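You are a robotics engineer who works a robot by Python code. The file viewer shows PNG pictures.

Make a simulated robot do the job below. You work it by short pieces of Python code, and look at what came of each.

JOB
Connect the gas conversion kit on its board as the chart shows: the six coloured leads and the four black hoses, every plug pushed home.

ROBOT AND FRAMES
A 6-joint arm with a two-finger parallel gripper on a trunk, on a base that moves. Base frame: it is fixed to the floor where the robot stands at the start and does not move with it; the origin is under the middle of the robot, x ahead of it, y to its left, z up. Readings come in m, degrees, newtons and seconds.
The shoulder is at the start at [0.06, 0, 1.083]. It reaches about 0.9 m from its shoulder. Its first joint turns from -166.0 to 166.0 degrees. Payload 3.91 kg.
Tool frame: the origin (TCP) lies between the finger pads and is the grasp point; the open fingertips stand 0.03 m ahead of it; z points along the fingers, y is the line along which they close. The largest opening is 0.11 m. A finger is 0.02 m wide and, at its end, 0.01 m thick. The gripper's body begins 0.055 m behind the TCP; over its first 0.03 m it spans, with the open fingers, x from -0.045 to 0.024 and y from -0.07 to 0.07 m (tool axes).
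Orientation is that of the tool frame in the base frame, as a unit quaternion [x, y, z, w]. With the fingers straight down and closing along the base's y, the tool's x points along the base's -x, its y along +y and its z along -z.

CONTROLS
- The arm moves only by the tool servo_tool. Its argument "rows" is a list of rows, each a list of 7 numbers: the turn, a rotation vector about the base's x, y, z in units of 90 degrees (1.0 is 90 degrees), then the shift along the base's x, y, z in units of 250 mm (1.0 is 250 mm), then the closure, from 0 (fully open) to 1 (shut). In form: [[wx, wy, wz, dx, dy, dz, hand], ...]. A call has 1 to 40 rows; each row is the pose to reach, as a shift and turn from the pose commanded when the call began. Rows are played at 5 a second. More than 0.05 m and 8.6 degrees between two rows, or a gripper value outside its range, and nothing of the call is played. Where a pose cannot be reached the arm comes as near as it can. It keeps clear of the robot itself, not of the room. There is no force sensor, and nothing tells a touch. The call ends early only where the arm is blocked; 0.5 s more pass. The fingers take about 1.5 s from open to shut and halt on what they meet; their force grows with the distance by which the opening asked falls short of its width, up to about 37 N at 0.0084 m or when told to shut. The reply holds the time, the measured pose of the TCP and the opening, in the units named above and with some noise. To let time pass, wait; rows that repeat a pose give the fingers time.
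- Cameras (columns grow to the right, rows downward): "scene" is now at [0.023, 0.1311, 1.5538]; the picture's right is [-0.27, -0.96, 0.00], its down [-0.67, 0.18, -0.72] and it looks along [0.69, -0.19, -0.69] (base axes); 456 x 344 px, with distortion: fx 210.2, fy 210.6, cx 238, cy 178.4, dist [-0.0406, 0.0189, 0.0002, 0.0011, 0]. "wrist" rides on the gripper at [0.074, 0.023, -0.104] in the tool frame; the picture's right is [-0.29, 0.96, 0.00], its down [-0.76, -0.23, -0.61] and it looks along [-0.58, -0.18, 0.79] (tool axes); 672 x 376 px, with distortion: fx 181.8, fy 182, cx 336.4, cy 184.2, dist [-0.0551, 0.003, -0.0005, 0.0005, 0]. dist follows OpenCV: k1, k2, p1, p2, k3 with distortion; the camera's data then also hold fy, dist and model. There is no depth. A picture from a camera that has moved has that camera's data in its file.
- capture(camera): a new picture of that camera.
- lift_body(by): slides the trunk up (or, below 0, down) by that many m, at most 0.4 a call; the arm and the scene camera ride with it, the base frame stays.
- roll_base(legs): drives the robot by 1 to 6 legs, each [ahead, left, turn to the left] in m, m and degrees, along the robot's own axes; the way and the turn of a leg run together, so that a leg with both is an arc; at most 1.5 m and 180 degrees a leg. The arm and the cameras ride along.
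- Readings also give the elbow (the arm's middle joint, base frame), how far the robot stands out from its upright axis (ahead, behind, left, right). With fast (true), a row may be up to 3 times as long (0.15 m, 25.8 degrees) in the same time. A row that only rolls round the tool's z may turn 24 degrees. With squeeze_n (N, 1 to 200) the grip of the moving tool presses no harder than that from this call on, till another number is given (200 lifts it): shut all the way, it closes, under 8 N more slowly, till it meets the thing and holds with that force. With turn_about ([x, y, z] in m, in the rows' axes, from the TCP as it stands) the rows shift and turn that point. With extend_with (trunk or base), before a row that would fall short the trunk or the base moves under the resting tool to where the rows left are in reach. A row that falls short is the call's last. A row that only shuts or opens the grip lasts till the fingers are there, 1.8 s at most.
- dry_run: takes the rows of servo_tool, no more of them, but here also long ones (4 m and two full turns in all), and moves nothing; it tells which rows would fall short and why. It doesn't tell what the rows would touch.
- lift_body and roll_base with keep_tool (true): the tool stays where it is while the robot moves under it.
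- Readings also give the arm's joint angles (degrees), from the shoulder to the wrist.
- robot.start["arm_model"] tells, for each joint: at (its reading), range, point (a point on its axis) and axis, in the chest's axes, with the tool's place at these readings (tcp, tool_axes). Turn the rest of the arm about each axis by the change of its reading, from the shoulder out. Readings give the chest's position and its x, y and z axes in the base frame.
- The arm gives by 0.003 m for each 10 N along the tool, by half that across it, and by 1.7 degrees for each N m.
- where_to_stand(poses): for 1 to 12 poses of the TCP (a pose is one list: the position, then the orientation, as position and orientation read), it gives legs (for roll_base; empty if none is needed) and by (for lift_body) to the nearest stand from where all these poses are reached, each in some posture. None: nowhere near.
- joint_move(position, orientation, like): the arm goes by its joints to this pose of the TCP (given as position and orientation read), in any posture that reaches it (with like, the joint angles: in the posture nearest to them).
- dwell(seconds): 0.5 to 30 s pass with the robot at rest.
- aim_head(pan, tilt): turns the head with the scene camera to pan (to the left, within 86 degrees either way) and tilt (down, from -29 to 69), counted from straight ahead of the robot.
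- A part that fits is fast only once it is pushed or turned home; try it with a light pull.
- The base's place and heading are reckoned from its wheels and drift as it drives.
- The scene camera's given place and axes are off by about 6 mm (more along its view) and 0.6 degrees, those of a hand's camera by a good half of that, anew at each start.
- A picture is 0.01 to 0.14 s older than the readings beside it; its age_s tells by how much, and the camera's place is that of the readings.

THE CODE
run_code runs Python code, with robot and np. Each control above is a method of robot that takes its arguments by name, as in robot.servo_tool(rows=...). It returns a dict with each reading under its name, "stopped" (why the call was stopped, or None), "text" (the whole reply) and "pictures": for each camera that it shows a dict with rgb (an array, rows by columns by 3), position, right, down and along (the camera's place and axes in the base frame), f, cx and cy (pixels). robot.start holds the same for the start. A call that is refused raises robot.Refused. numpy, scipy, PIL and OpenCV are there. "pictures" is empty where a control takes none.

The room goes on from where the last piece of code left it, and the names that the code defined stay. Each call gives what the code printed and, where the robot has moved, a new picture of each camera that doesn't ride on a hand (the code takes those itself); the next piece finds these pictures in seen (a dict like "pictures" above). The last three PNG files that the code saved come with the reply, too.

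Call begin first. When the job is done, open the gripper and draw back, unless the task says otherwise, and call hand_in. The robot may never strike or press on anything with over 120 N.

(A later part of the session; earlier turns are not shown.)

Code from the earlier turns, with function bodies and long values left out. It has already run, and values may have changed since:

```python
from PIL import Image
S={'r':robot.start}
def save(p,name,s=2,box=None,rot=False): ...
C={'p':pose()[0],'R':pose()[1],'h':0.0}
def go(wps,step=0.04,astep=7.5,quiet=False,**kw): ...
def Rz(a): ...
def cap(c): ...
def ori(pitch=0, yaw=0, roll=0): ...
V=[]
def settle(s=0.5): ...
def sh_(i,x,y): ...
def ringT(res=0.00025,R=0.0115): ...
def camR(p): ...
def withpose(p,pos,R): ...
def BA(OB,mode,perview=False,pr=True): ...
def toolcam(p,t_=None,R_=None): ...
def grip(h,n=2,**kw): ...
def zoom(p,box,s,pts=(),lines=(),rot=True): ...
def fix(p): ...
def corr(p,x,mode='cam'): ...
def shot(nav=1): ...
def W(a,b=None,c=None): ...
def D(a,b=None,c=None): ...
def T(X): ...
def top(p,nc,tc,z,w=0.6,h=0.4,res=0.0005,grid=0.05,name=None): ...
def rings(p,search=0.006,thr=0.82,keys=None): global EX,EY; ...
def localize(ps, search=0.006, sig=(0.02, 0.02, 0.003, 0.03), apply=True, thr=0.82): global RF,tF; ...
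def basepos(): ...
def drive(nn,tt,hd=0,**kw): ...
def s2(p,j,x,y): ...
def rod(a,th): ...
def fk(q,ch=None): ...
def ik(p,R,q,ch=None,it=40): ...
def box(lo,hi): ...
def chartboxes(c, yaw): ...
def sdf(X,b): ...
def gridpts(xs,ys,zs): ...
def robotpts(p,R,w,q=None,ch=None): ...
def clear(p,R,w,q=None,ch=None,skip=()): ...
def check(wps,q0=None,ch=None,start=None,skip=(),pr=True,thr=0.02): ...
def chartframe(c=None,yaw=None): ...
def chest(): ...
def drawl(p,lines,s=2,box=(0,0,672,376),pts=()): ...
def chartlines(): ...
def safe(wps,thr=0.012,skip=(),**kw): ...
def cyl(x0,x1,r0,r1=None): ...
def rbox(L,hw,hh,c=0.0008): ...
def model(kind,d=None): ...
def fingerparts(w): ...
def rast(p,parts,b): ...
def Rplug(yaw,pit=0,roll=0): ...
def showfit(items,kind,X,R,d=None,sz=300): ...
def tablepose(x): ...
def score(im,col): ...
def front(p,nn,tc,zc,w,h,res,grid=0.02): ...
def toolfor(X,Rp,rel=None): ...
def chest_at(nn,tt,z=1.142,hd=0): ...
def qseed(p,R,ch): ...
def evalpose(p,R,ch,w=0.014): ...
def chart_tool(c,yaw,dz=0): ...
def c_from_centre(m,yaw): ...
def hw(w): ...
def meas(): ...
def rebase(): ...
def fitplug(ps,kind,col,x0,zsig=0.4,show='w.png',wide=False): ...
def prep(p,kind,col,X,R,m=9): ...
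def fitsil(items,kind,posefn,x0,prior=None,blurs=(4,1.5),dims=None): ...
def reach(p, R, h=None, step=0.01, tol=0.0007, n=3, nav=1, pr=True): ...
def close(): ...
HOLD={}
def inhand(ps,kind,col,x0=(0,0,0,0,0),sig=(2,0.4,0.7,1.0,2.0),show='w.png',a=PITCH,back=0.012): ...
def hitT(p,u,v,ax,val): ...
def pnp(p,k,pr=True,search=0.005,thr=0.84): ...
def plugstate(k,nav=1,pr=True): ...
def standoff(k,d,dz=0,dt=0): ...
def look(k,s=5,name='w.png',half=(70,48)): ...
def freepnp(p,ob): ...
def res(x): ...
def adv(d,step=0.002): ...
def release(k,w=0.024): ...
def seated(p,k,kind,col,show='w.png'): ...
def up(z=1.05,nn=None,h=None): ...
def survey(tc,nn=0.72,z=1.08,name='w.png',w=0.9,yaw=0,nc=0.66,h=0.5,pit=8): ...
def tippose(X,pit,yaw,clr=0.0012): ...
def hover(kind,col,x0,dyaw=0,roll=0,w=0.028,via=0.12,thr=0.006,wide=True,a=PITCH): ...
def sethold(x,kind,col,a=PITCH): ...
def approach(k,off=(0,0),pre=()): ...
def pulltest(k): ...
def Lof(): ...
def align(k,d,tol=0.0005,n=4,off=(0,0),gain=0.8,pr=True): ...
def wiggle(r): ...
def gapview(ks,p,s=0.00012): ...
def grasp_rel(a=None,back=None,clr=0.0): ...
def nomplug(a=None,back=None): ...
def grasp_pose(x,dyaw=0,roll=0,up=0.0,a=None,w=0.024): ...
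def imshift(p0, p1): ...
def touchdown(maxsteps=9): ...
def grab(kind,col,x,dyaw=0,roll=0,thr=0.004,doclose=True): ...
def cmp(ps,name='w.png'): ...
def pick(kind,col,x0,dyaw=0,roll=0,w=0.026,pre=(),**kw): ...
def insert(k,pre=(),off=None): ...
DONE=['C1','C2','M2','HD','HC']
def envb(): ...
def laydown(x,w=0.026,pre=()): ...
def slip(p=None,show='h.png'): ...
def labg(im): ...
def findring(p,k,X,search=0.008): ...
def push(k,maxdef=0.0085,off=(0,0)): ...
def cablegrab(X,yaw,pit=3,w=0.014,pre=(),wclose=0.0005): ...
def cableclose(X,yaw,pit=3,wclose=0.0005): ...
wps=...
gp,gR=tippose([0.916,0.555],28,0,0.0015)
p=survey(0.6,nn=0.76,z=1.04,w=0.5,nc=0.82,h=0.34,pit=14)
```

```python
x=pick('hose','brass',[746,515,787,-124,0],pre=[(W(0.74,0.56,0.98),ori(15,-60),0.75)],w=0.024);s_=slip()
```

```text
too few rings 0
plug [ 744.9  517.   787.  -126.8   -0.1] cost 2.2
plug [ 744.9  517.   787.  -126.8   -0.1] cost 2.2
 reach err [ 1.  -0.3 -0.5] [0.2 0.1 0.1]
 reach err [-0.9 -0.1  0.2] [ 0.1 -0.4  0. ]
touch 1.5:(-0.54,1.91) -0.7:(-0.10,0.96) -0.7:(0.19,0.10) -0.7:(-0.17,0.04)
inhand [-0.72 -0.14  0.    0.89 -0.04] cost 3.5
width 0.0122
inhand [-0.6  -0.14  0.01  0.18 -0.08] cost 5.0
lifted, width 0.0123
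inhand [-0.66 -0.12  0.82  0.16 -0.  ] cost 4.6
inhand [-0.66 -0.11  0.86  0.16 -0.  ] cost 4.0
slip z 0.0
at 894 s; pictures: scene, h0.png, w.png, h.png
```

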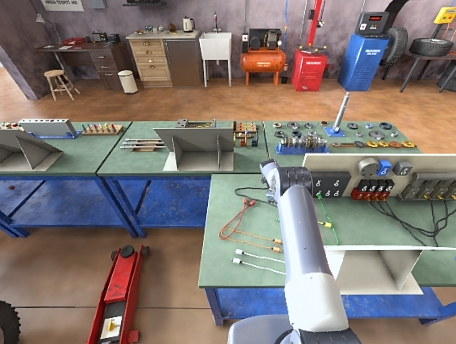

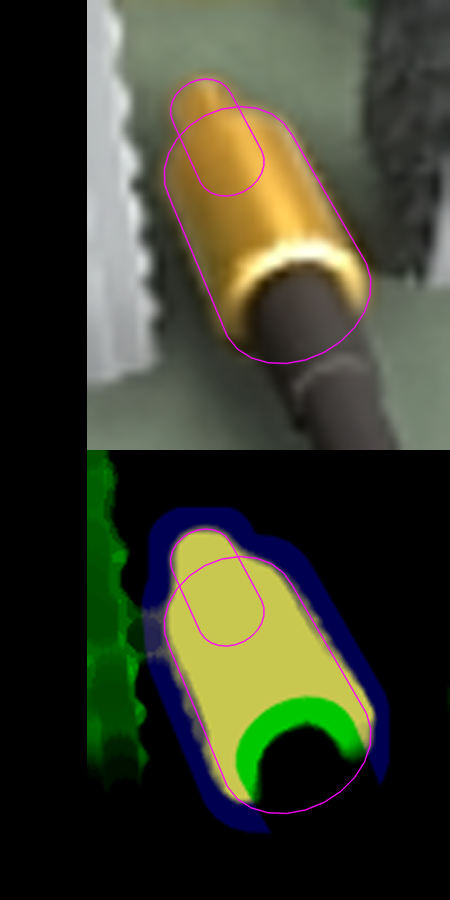

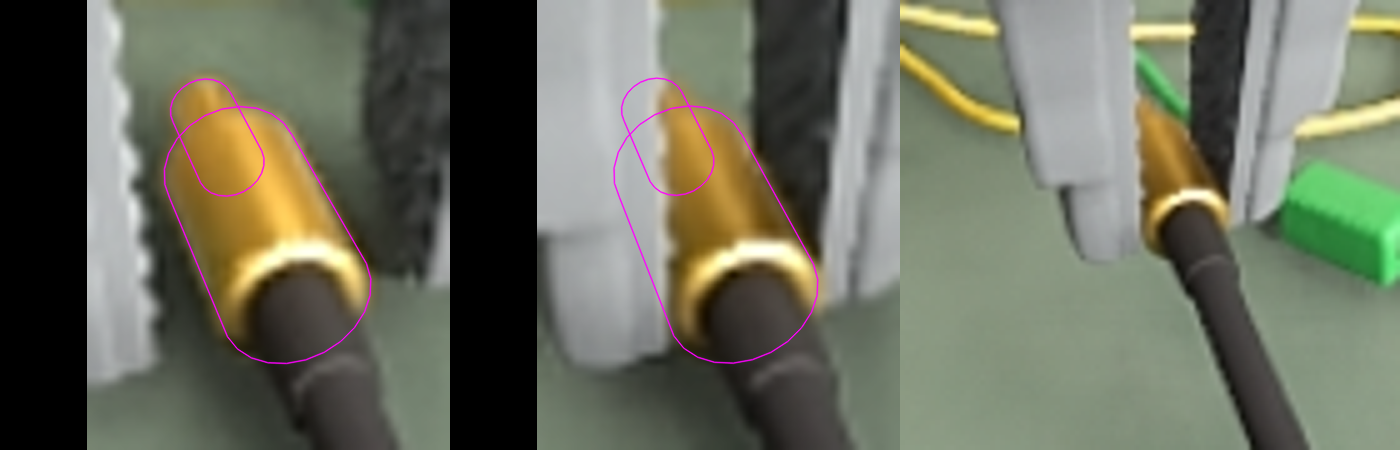

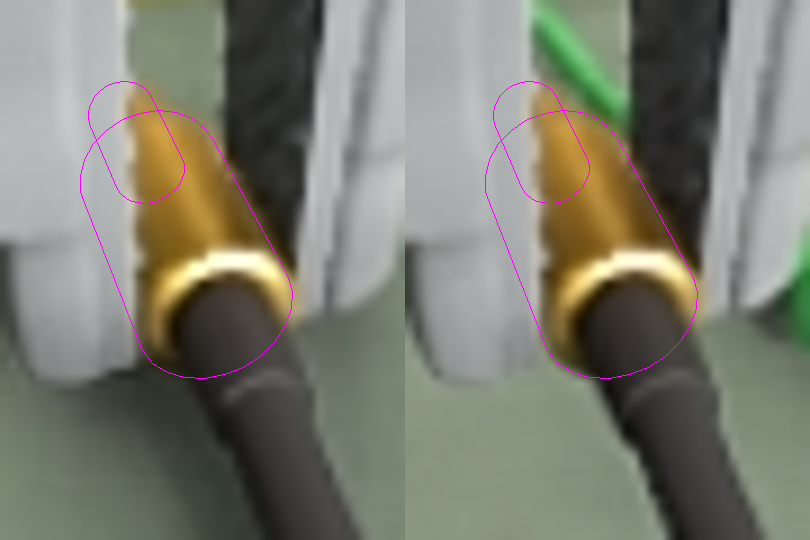

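```python
safe([(W(0.755,0.57,0.97),ori(26,-115),1.0),(W(0.75,0.63,1.14),ori(26,-60),1.0),(W(0.74,0.63,1.3),ori(26,-10),1.0),(W(0.74,0.60,1.42),ori(26,0),1.0)],thr=0.0,step=0.02,astep=5);settle(2)
p=shot(2);cmp([HOLD['pic'],p],'h.png');save(cap('scene'),'s.png',3)
```

```text
t=902 p [0.863  0.3683 1.4214] err mm [-0.2 -0.2  1.5] deg [0.  0.2 0.2] w 0.0124 J [-1.3, 32.8, 0.0, 27.2, -0.6, 94.1, 1.2]
at 904 s; pictures: scene, h.png, s.png
```

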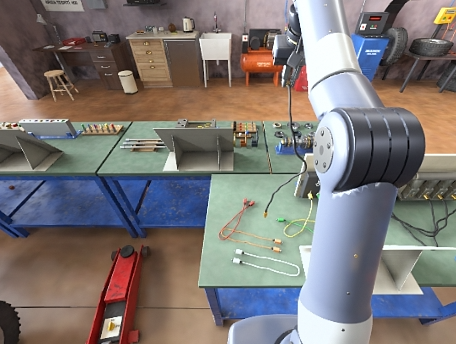

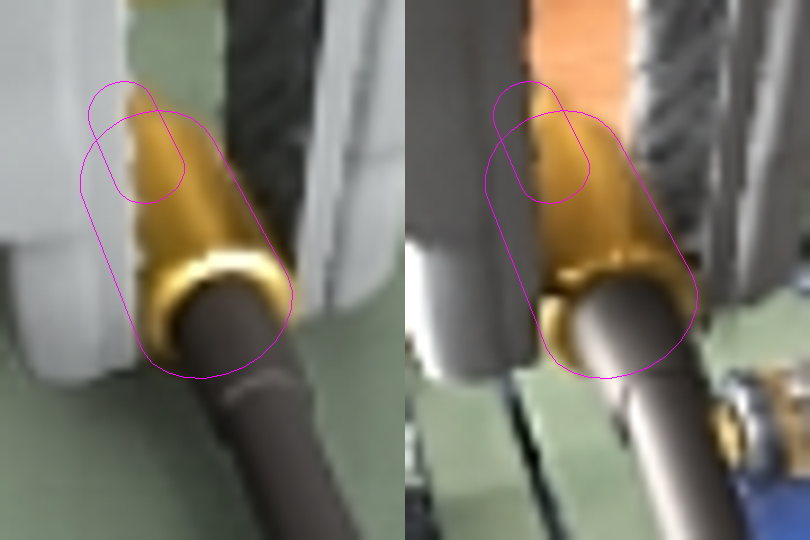

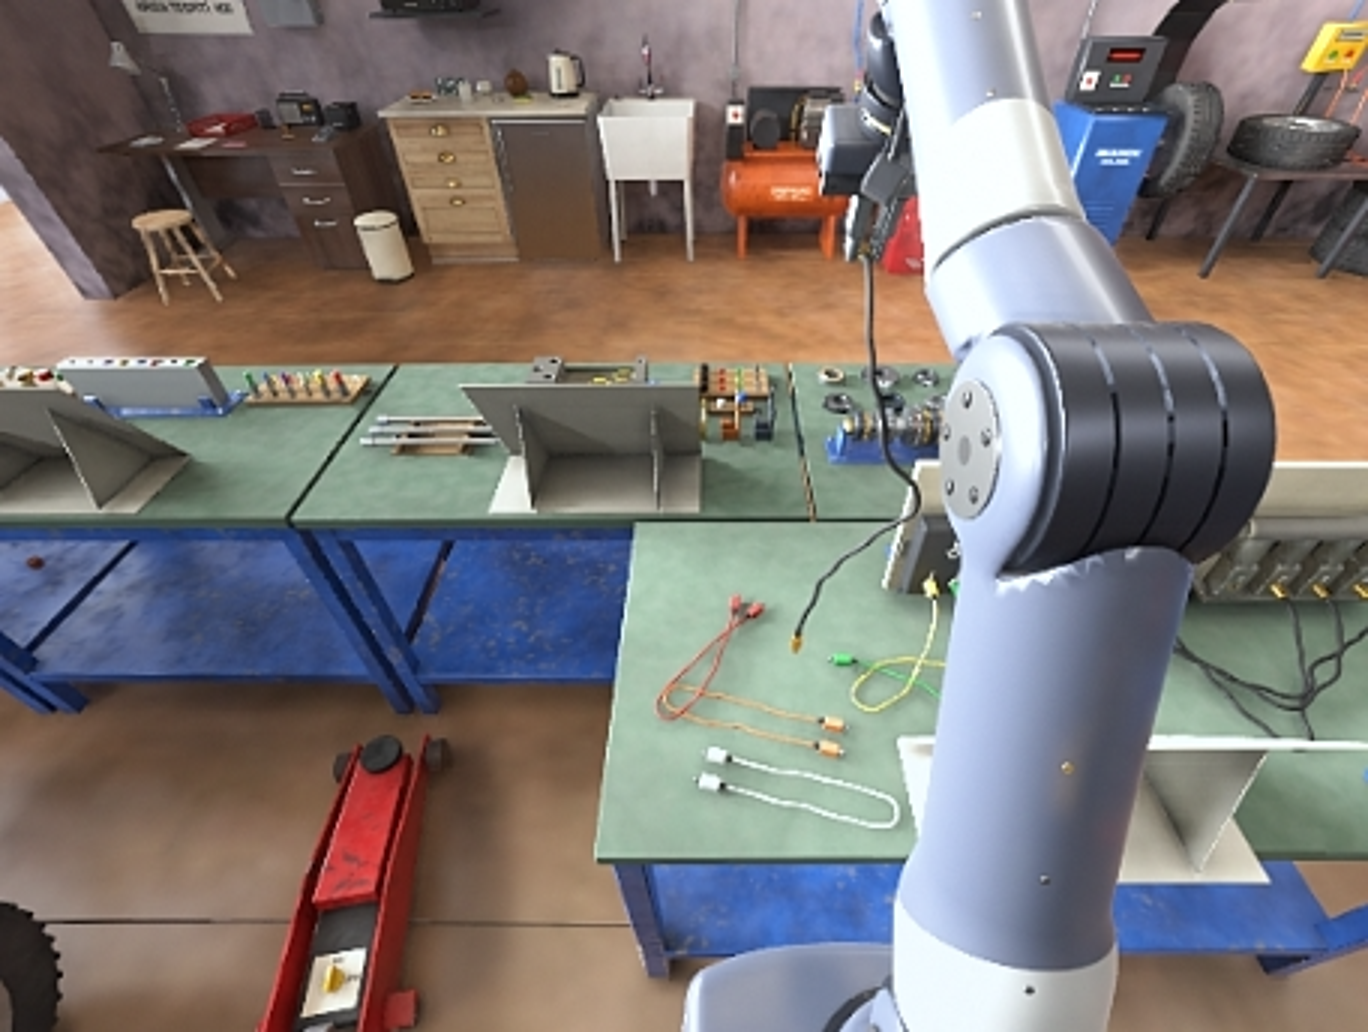

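```python
drive(0.105,0.02);settle(1.0)
safe([(W(0.745,0.15,1.40),ori(26,0),1.0)],step=0.015,quiet=True);settle(2.0)
safe([(W(0.745,0.15,1.31),ori(26,0),1.0),(W(0.745,0.11,1.25),None,1.0),(W(0.745,0.0,1.12),None,1.0),(W(0.72,-0.09,0.96),None,1.0)],step=0.014,quiet=True);settle()
p=shot();localize([p],0.02);localize([p])
ok=insert('M1',off=(0,-0.0005))
```

```text
base (array([0.106 , 0.0226]), np.float64(0.48945249637907473)) None tcp [0.736  0.0384 1.4217]
loc: 21 rings d mm [ 2.4  0.1 -0.2] yaw -0.18 rms 0.07
loc: 22 rings d mm [-0. -0.  0.] yaw 0.01 rms 0.08
loc: 12 rings d mm [ 0.4 -0.4  1.1] yaw -0.04 rms 0.12
face n -39.9 | tip t -1.69 z -2.69 | yaw 0.1 pitch -0.2  [HA RD HAl HBl HCl HDl RBl RCl RDl M4l] shift [ 0.  0. -0.] sd [0.3 0.3 0.2] rms 0.2
face n -23.9 | tip t -0.76 z -0.46 | yaw 0.1 pitch -0.3  [HA RB RD HAl HBl HCl HDl RBl RCl RDl M2l M3l M4l] shift [ 0.1  0.1 -0.2] sd [0.2 0.2 0.1] rms 0.2
face n -23.9 | tip t -0.75 z -0.46 | yaw 0.1 pitch -0.3  [HA RD HAl HBl HCl HDl RBl RCl RDl M2l M3l M4l] shift [ 0.1  0.1 -0.2] sd [0.2 0.2 0.1] rms 0.2
face n -15.9 | tip t 0.24 z 0.48 | yaw 0.1 pitch -0.2  [HA RB RC RD HAl HBl HCl HDl RCl RDl M2l M3l M4l] shift [ 0.9 -0.5  0.8] sd [0.2 0.2 0.1] rms 0.3
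face n -15.0 | tip t 0.30 z -0.43 | yaw 0.1 pitch -0.2  [HA RC RD HAl HBl HCl HDl RCl RDl M2l M3l M4l] shift [0.4 0.1 1.1] sd [0.2 0.2 0.1] rms 0.3
push face(defl|t,z): -9.4(0.2|0.1,-2.1) -7.0(0.8|0.1,-2.0) -5.8(2.6|0.1,-2.0) -4.5(4.3|0.1,-2.0) -3.5(6.3|0.0,-2.0) 0.3(5.5|0.0,-1.9) 0.4(7.2|0.0,-1.9)
unloaded face n 0.3
ok True width 0.0123
at 942 s; pictures: scene, w.png, h.png
```

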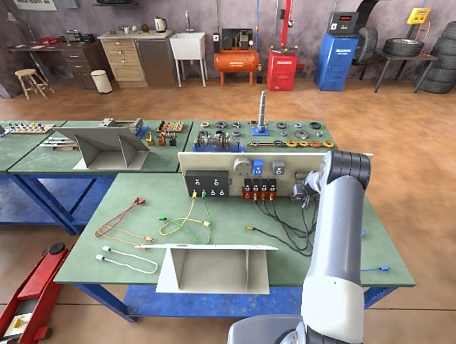

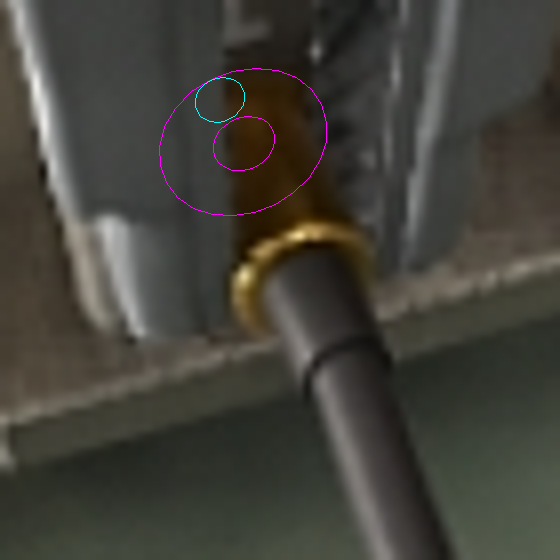

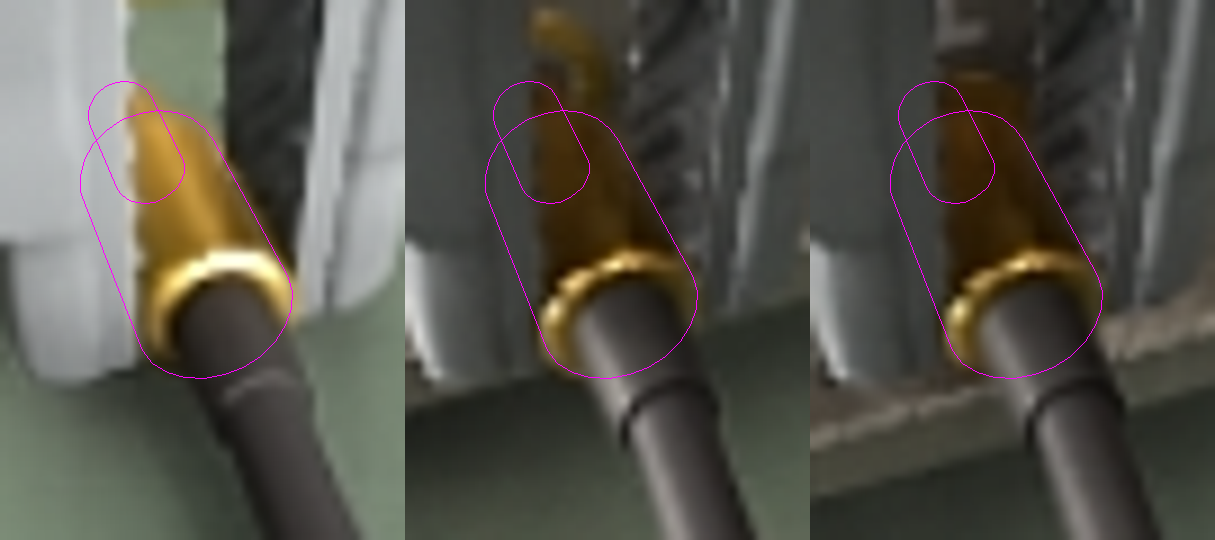

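```python
pulltest('M1');release('M1');DONE.append('M1');up(0.98,0.72)
p=survey(0.06,nn=0.62,z=1.06,w=0.8,nc=0.66,h=0.40)
```

```text
after light pull: face n 0.3
loc: 14 rings d mm [-1.3 -0.5 -0.6] yaw 0.16 rms 0.06
at 951 s; pictures: scene, w.png
```

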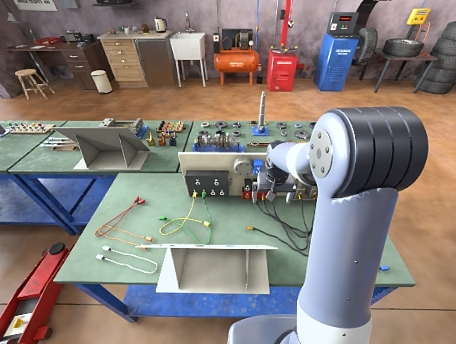

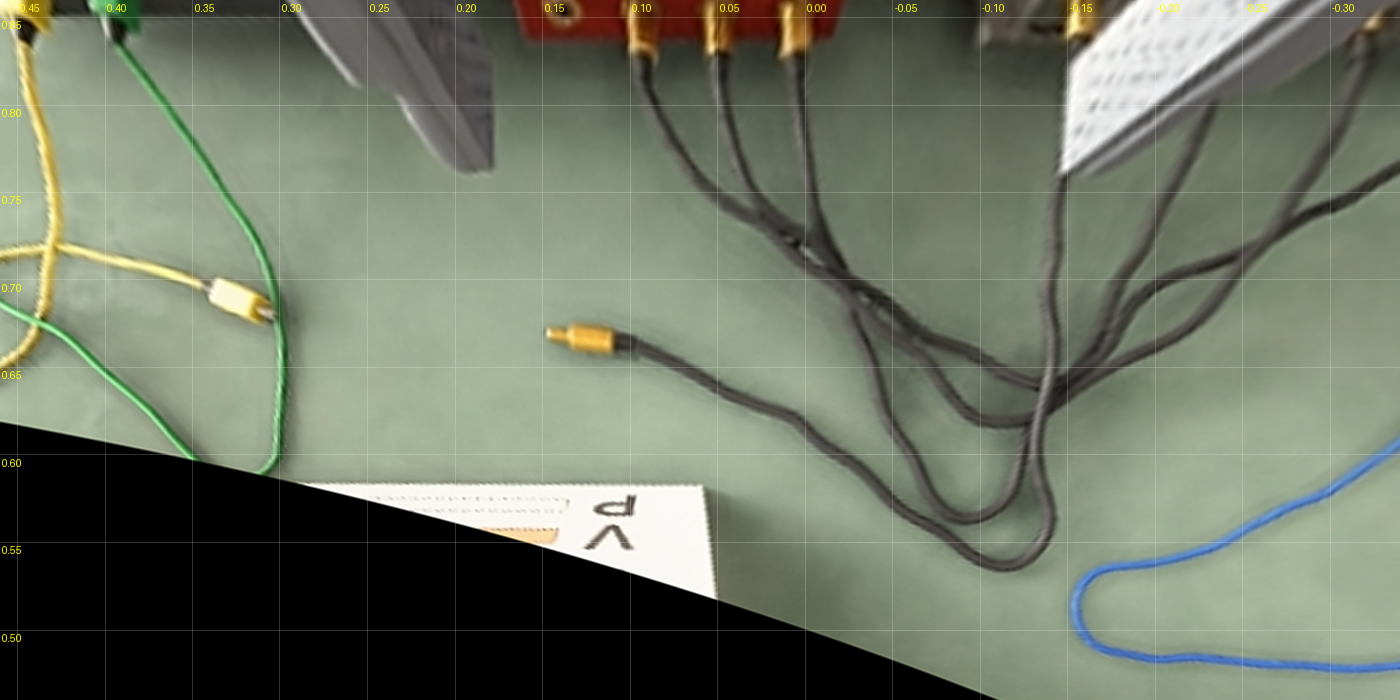

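```python
x=pick('hose','brass',[668,135,787,84,0],w=0.026);s_=slip(show='g.png')
if S['r']['width']>0.011 and abs(s_)<1.3:
    ok=insert('HA',pre=[(W(0.68,0.14,0.90),ori(26,55),1.0),(W(0.72,0.135,0.90),ori(26,5),1.0)],off=(0,-0.0005))
```

```text
loc: 8 rings d mm [ 1.3  1.6 -0.4] yaw -0.01 rms 0.17
plug [667.2 132.6 786.9  84.   -0.1] cost 4.5
plug [667.2 132.6 786.9  83.9  -0.1] cost 4.5
 reach err [ 0.3 -1.  -1. ] [ 0.1 -0.  -0.2]
 reach err [1.3 0.2 0.6] [-0.   0.1  0.3]
touch 3.1:(0.52,1.55) 1.6:(-0.24,0.61) 1.0:(-0.09,1.36) 0.4:(-0.28,0.47) 0.2:(0.18,0.11) 0.2:(0.04,0.04)
inhand [-0.3   0.3  -0.01 -0.71 -0.01] cost 5.4
width 0.0118
inhand [ 0.04 -0.14  0.02  0.18 -0.1 ] cost 6.8
lifted, width 0.0118
inhand [-0.14 -0.12  1.29  0.16 -0.  ] cost 6.3
inhand [-0.13 -0.11  1.25  0.15 -0.  ] cost 5.3
slip z -0.0
loc: 10 rings d mm [-1.1 -1.4  0.7] yaw -0.13 rms 0.11
face n -39.6 | tip t 1.55 z 1.78 | yaw 0.4 pitch 0.0  [C4 C3 CP HDl M1l M2l M3l C3l C2l C1l] shift [-0. -0.  0.] sd [0.2 0.3 0.2] rms 0.2
face n -25.2 | tip t -0.19 z -1.44 | yaw 0.4 pitch -0.0  [C4 C3 CP HCl HDl M1l M2l M3l C4l C3l C2l CPl] shift [-0.5 -0.1  1.2] sd [0.2 0.2 0.1] rms 0.3
face n -25.2 | tip t -0.19 z -1.44 | yaw 0.4 pitch -0.0  [C4 C3 CP HCl HDl M1l M2l M3l C4l C3l C2l CPl] shift [-0.5 -0.1  1.2] sd [0.2 0.2 0.1] rms 0.3
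face n -15.5 | tip t 0.32 z -0.84 | yaw 0.4 pitch -0.0  [C4 C3 CP HCl HDl M1l M2l M3l C4l C3l C2l CPl] shift [ 0.3  0.  -0.1] sd [0.2 0.2 0.1] rms 0.3
push face(defl|t,z): -9.5(0.3|0.1,-0.5) -7.1(0.9|0.2,-0.4) -6.0(2.8|0.2,-0.4) -4.4(4.2|0.2,-0.4) -0.5(3.3|0.2,-0.4) -0.5(5.1|0.2,-0.5) -0.5(6.9|0.2,-0.5) -0.5(8.7|0.2,-0.5)
unloaded face n -0.4
ok True width 0.0118
at 990 s; pictures: scene, g.png, w.png, h.png
```

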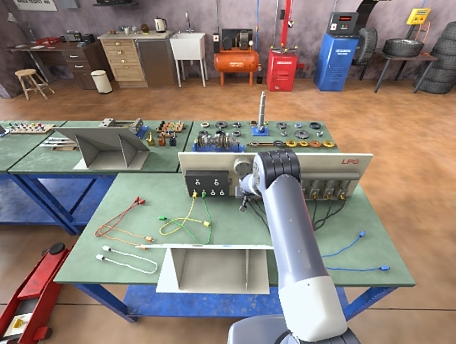

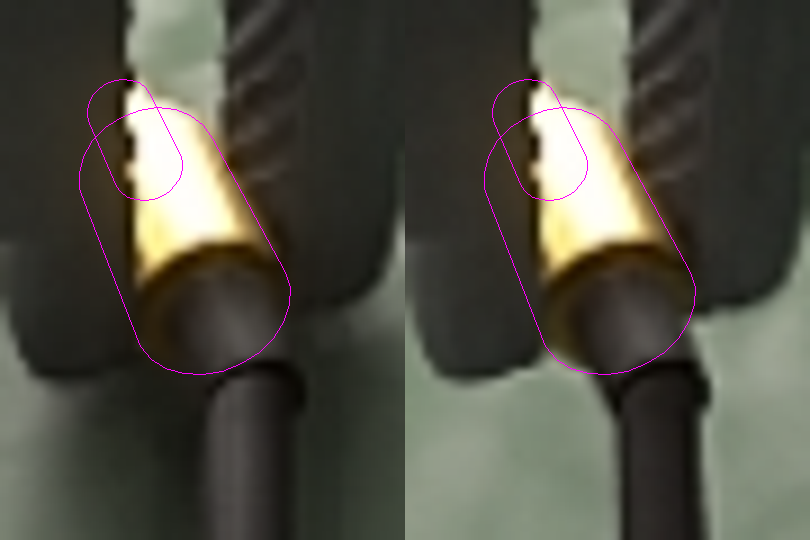

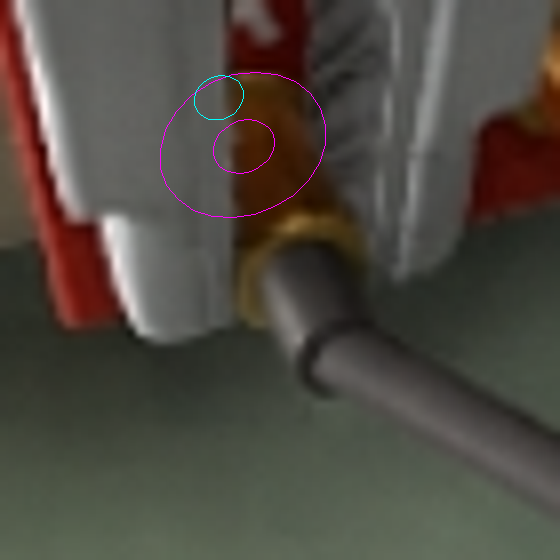

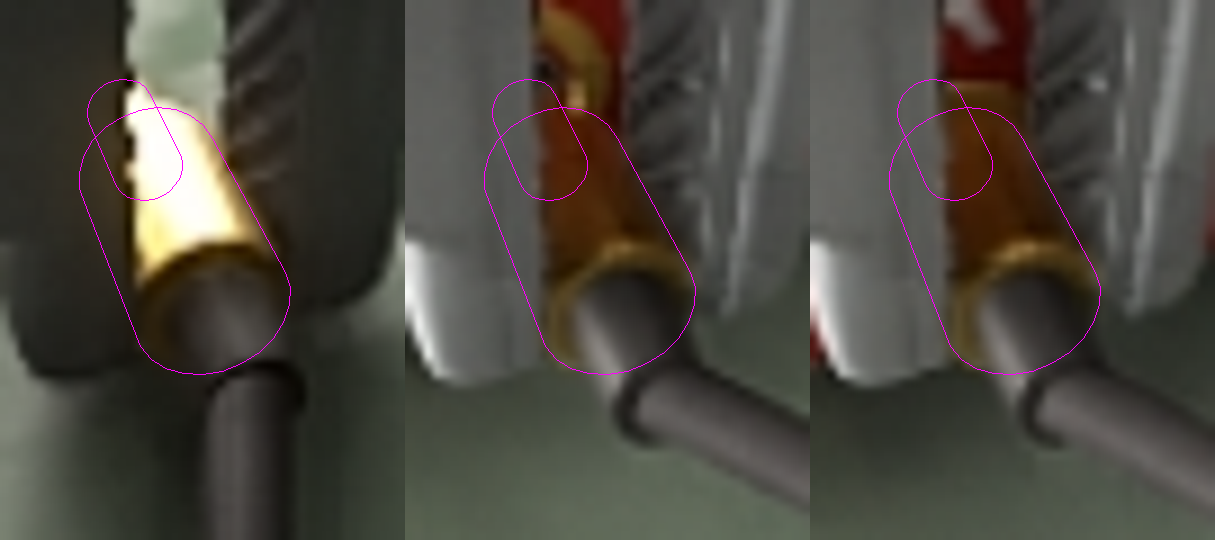

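```python
pulltest('HA');release('HA',0.022);DONE.append('HA')
safe([(W(0.75,0.17,0.93),ori(26,0),1.0),(W(0.775,0.225,0.895),ori(26,0),1.0)],quiet=True,thr=0.005);settle();p=shot(3)
a=gapview(['HA','HB','HC','HD'],p);Image.fromarray(a).save('w.png');save(p,'w3.png',2,rot=True)
safe([(W(0.74,0.15,0.96),ori(26,0),1.0),(W(0.74,-0.04,0.96),ori(26,0),1.0),(W(0.78,-0.055,0.91),ori(26,0),1.0)],quiet=True,thr=0.005);settle();p=shot(3)
a=gapview(['M1','M2','M3','M4'],p);Image.fromarray(a).save('w2.png')
```

```text
after light pull: face n -0.5
at 999 s; pictures: scene, w.png, w3.png, w2.png
```

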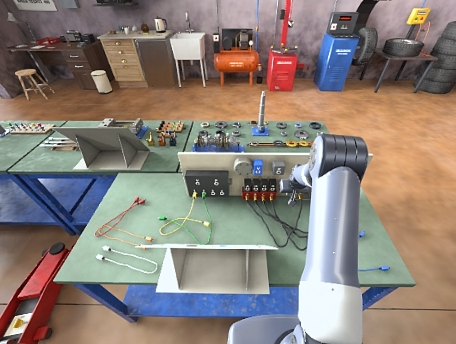

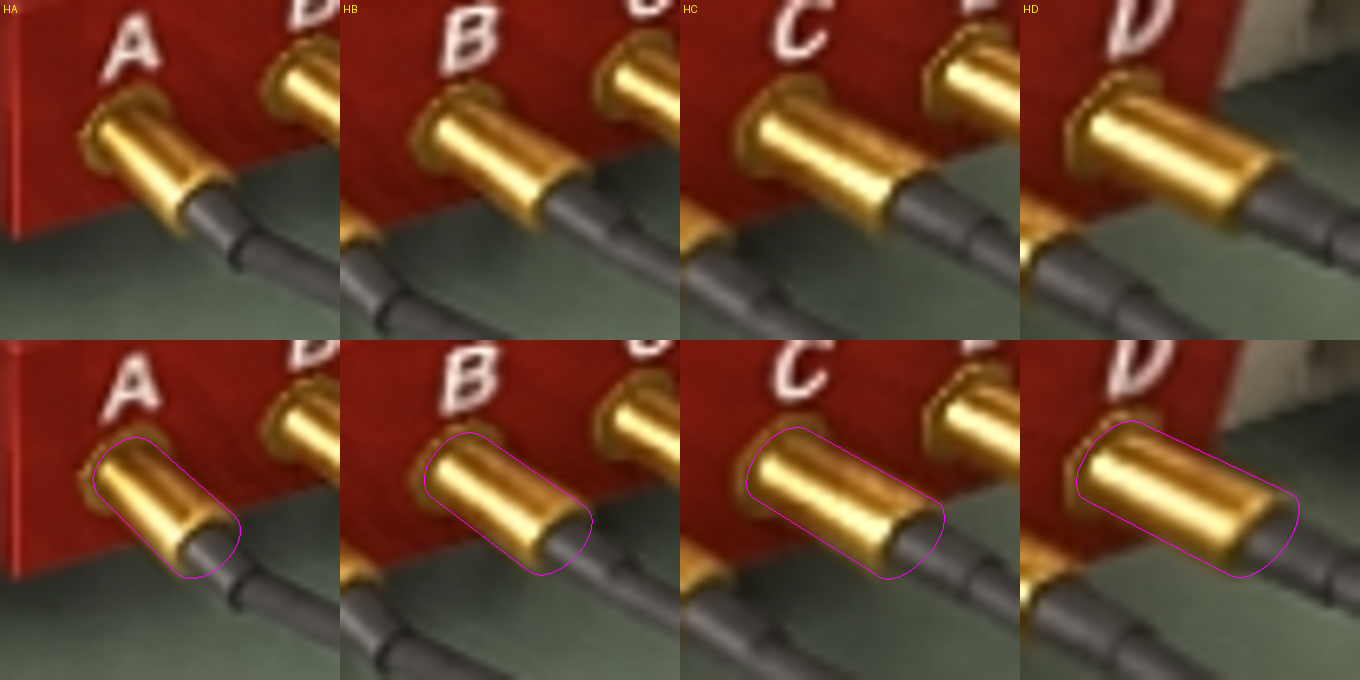

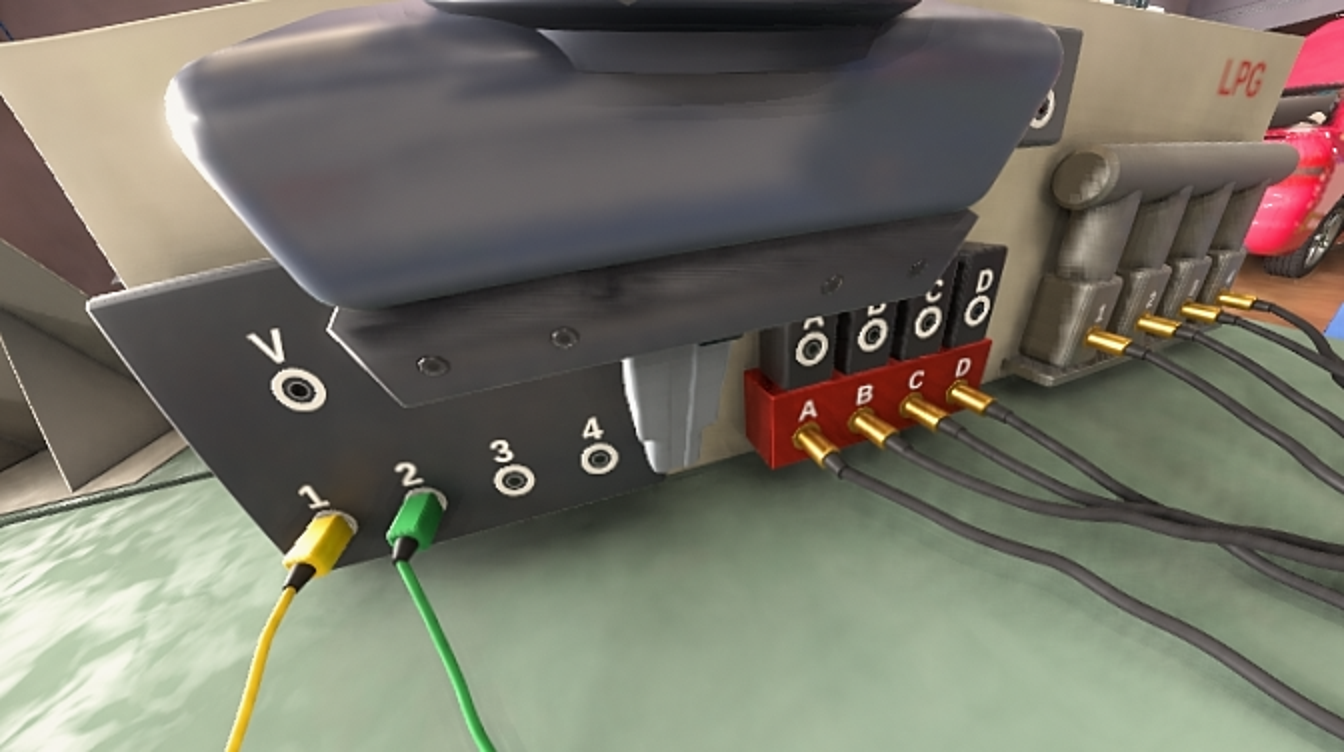

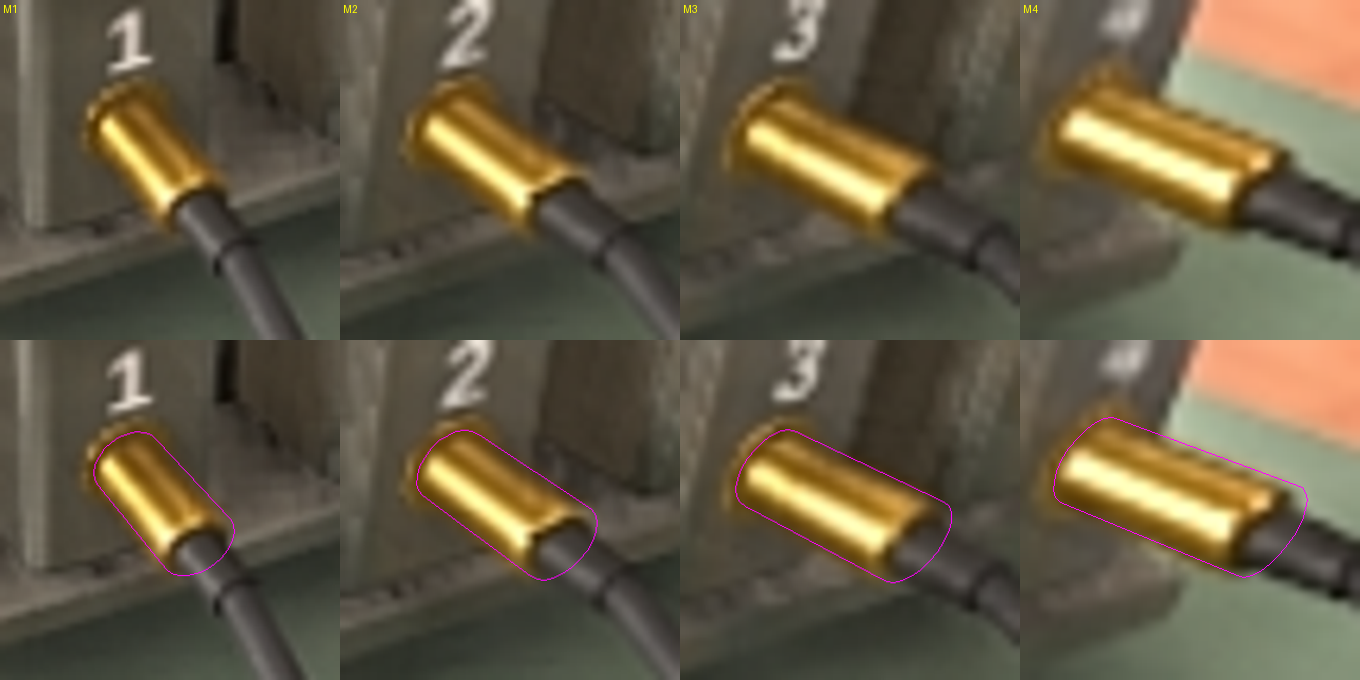

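```python
up(1.0,0.72);safe([(W(0.64,0.02,1.15),ori(12,0),0.7)],quiet=True)
drive(0.105,0.28)
safe([(W(0.66,0.36,1.05),ori(15,0),0.0)],quiet=True);settle();p=shot();localize([p],0.02);localize([p])
x=pick('lead','green',[717,551,787,90,0],w=0.028);s_=slip(show='g.png')
```

```text
base (array([0.1067, 0.275 ]), np.float64(0.3728685637978355)) None tcp [0.6428 0.2767 1.1515]
loc: 10 rings d mm [-1.8 -3.7 -0.6] yaw -0.14 rms 0.08
loc: 10 rings d mm [ 0. -0. -0.] yaw -0.00 rms 0.08
too few rings 0
plug [715.  530.4 786.7  79.4   0.2] cost 27.8
plug [714.9 531.  786.7  80.1   0.2] cost 27.5
fit far from guess
inhand [-0.14 -0.12  1.29  0.16 -0.  ] cost 6.3
inhand [ -0.15  -0.14 -29.15   0.15  -0.  ] cost 17.7
slip z -30.4
at 1012 s; pictures: scene, w.png, w2.png, g.png
```

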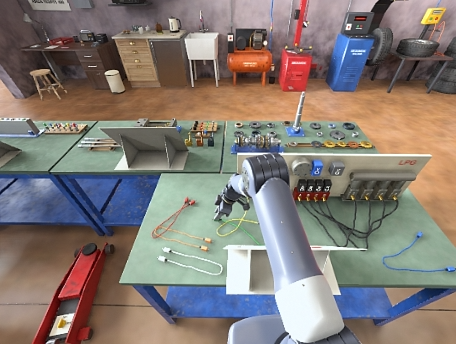

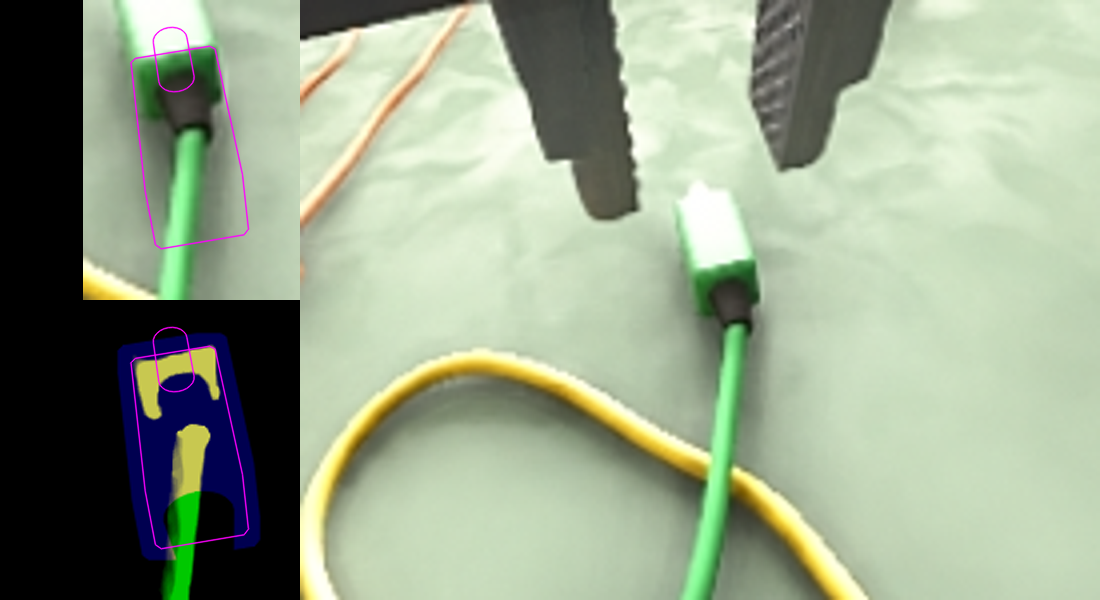

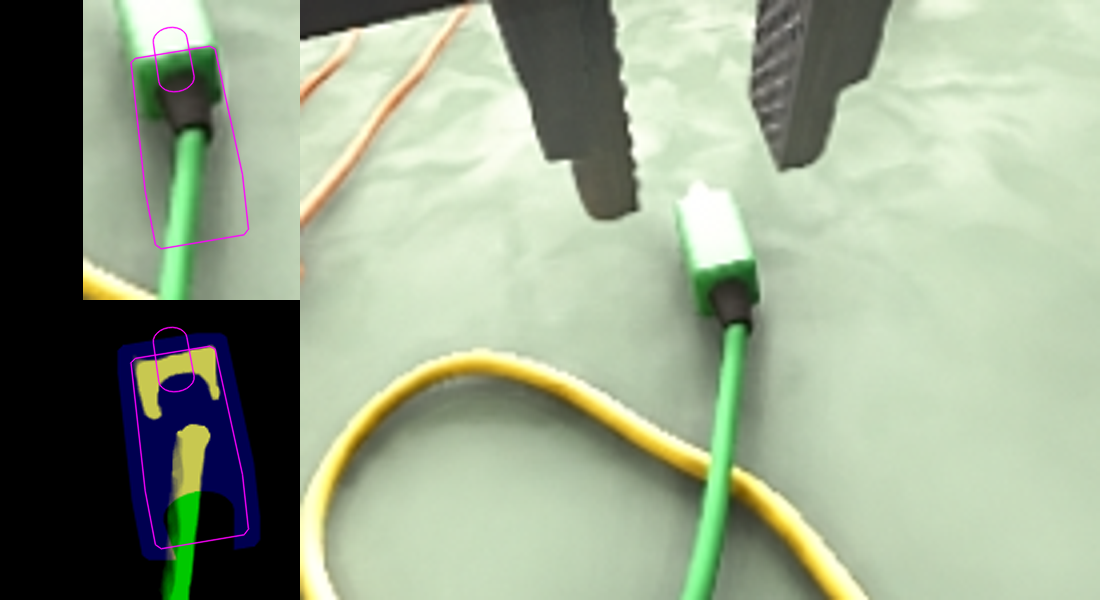

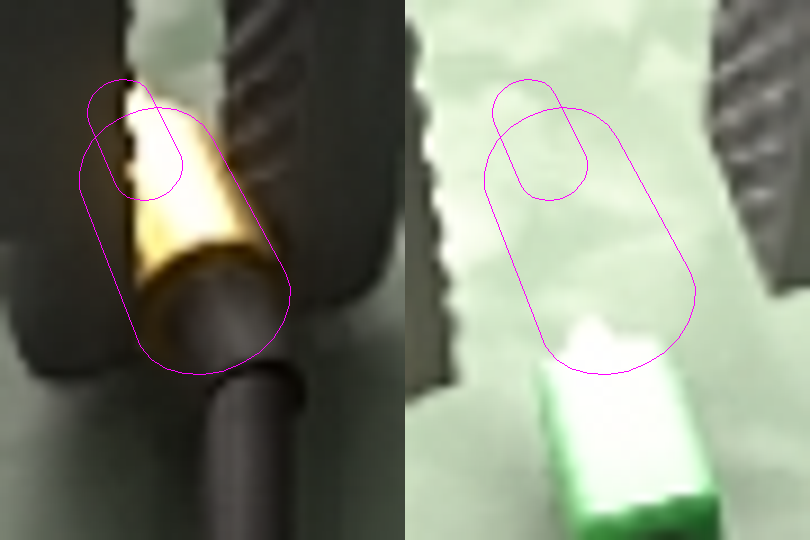

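```python
_score2=score
def score(im,col):
    f=_score2(im,col)
    if col!='brass':
        g=im.astype(np.float32).min(2);f=np.maximum(f,(g-205)/46)
    return f
p=V[-1];x=fitplug([p],'lead','green',[717,551,787,90,0],wide=True)
```

```text
plug [718.2 555.7 786.8  82.6   0.1] cost 11.8
at 1012 s; pictures: w.png
```

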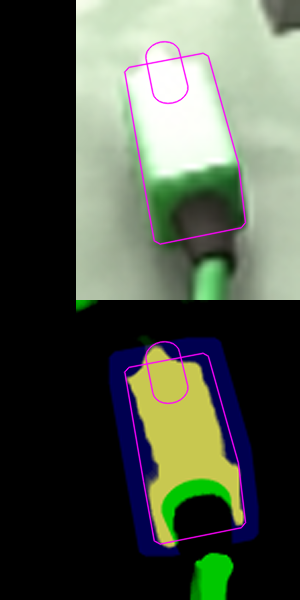

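```python
x[3]=85;x[1]-=1
grab('lead','green',x);cmp([HOLD['pic'],V[-1]],'g.png')
```

```text
reach err [ 1.9 -0.3 -2.8] [ 0.  -0.  -0.1]
 reach err [-0.  -0.6  0.3] [ 0.   0.1 -0.1]
touch 2.3:(0.04,1.76) 0.8:(-0.02,1.54) 0.7:(-0.80,0.94) 0.0:(-0.02,1.34) -0.0:(0.01,-0.04) -0.0:(0.10,-0.07)
inhand [-0.02 -2.71 -0.01 -6.94  0.01] cost 11.2
inhand [ 1.43  0.94 -0.01 -5.4  -0.02] cost 10.4
width 0.0128
inhand [ 0.26 -0.06 -0.03  0.1   0.1 ] cost 9.2
lifted, width 0.0128
at 1027 s; pictures: scene, h.png, w.png, g.png
```

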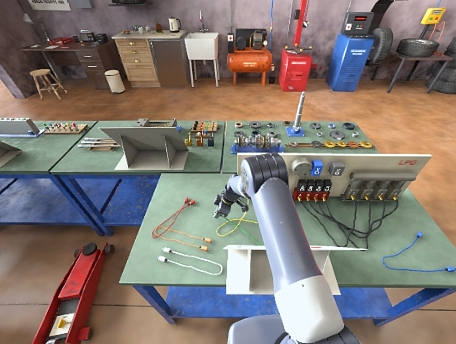

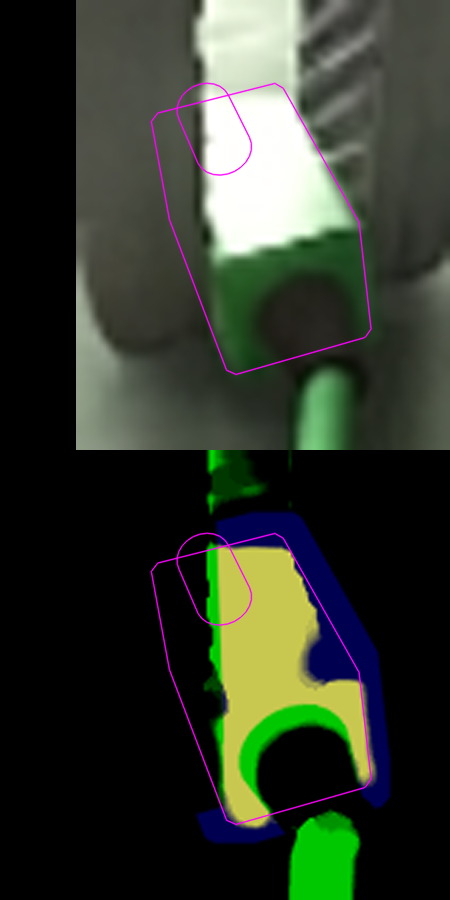

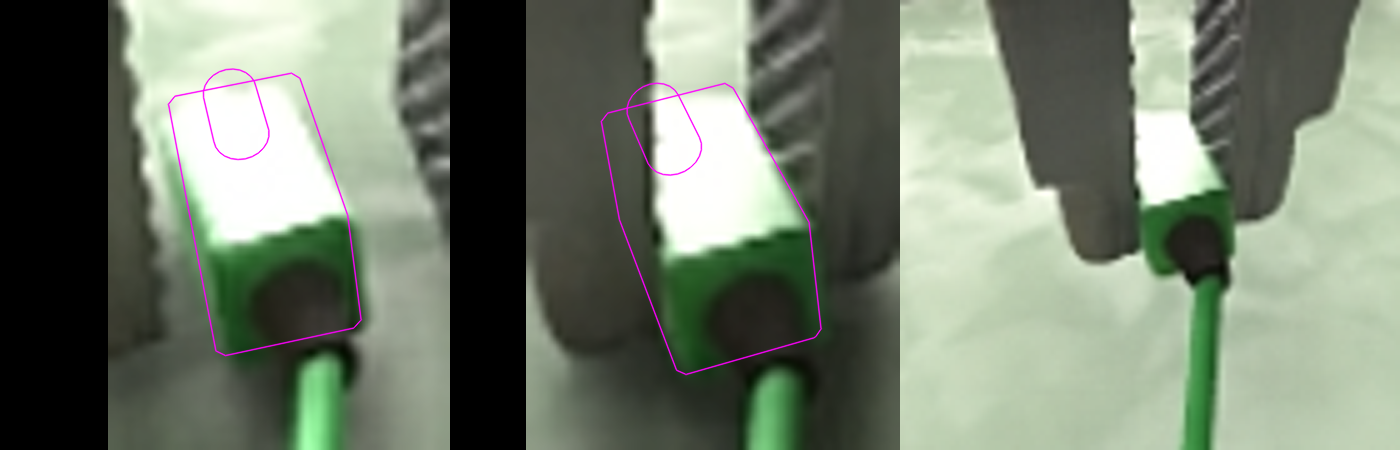

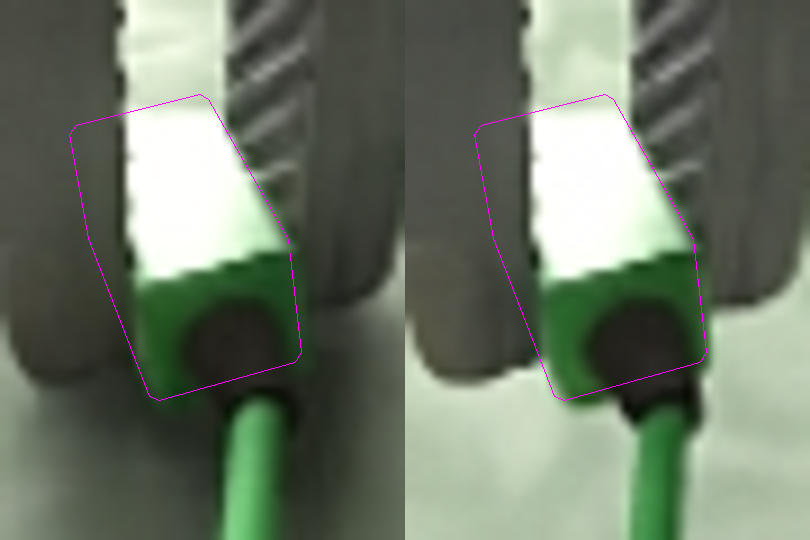

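```python
sethold((0.0,-0.1,0,0.15,0),'lead','green')
ok=insert('RD',pre=[(W(0.70,0.52,0.98),ori(26,70),1.0),(W(0.68,0.33,1.03),ori(26,10),1.0),(W(0.70,0.12,1.0),ori(26,-20),1.0),(W(0.73,0.02,0.95),ori(26,0),1.0)],off=(0,-0.0002))
```

```text
loc: 15 rings d mm [0.7 1.  0.1] yaw 0.05 rms 0.12
face n -43.2 | tip t -1.61 z -0.22 | yaw -0.1 pitch -0.3  [RA RB RC C4 C3 CP HAl HBl HCl RAl M1l M2l M3l M4l C4l C3l] shift [-0.  -0.1 -0. ] sd [0.2 0.1 0.1] rms 0.2
face n -20.2 | tip t -0.23 z 0.96 | yaw -0.1 pitch -0.4  [RA RB RC C4 C3 HAl HBl HCl RAl RBl RCl M1l M2l M3l M4l C4l C3l] shift [-0.7  0.9 -0.2] sd [0.2 0.1 0.1] rms 0.2
face n -20.2 | tip t -0.23 z 0.96 | yaw -0.1 pitch -0.4  [RA RB RC C4 C3 HAl HBl HCl RAl RBl RCl M1l M2l M3l M4l C4l C3l] shift [-0.7  0.9 -0.2] sd [0.2 0.1 0.1] rms 0.2
face n -12.0 | tip t -0.00 z 0.28 | yaw -0.1 pitch -0.3  [RA RB RC C4 C3 HAl HBl HCl RAl RBl RCl M1l M2l M3l M4l C4l] shift [-0.8  0.8 -0.4] sd [0.2 0.1 0.1] rms 0.2
push face(defl|t,z): -7.4(0.7|0.5,-0.5) -5.9(1.2|0.1,-0.7) -4.4(2.7|0.1,-0.8) -3.3(4.6|0.1,-0.8) -2.4(6.7|0.1,-0.8) 0.5(5.6|0.1,-0.8) 2.1(5.8|0.1,-0.9) 2.1(7.6|0.1,-0.9)
unloaded face n 2.1
ok True width 0.0128
at 1052 s; pictures: scene, w.png, h.png
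```

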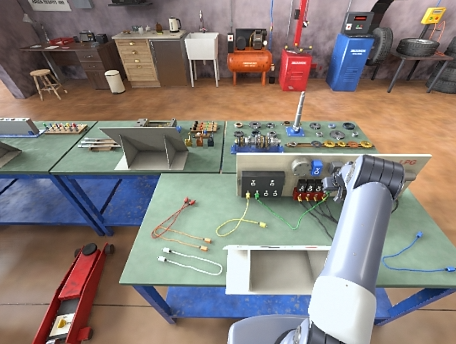

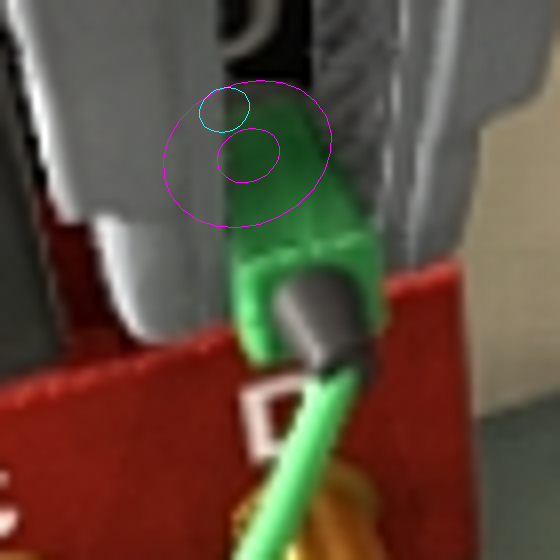

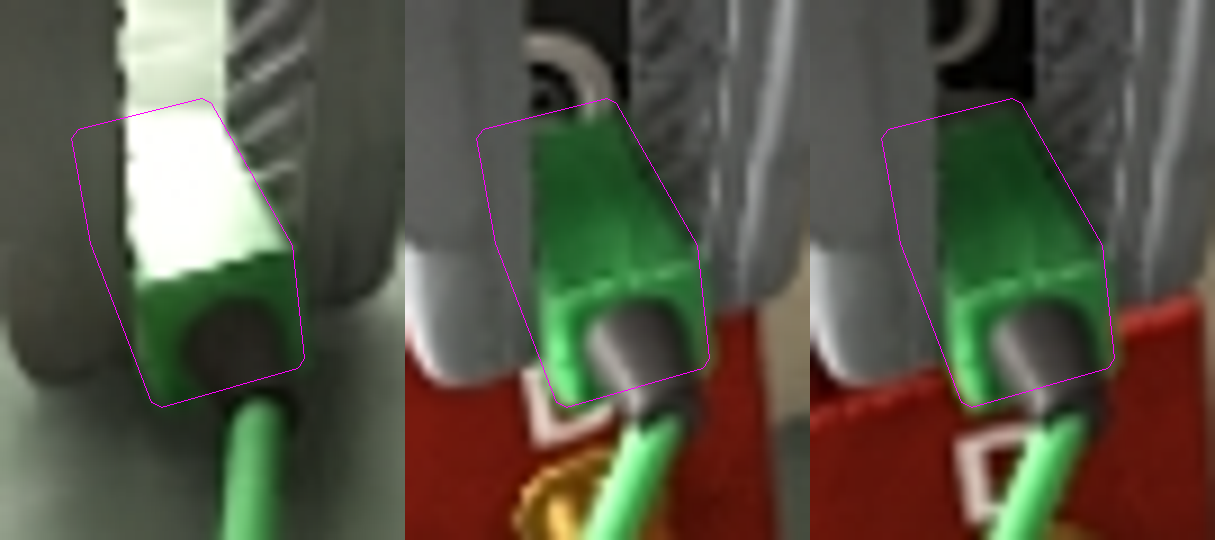

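```python
pulltest('RD');release('RD');DONE.append('RD')
safe([(W(0.75,0.06,0.98),ori(26,0),1.0),(W(0.775,0.13,0.945),ori(26,0),1.0)],quiet=True,thr=0.005);settle();p=shot(3)
Image.fromarray(gapview(['RD'],p)).save('w2.png')
up(1.0,0.72);p=survey(0.32,nn=0.62,z=1.06,w=0.7,nc=0.68,h=0.36)
```

```text
after light pull: face n 2.1
loc: 3 rings d mm [-0.1 -0.1  0.1] yaw 0.13 rms 0.03
at 1063 s; pictures: scene, w2.png, w.png
```

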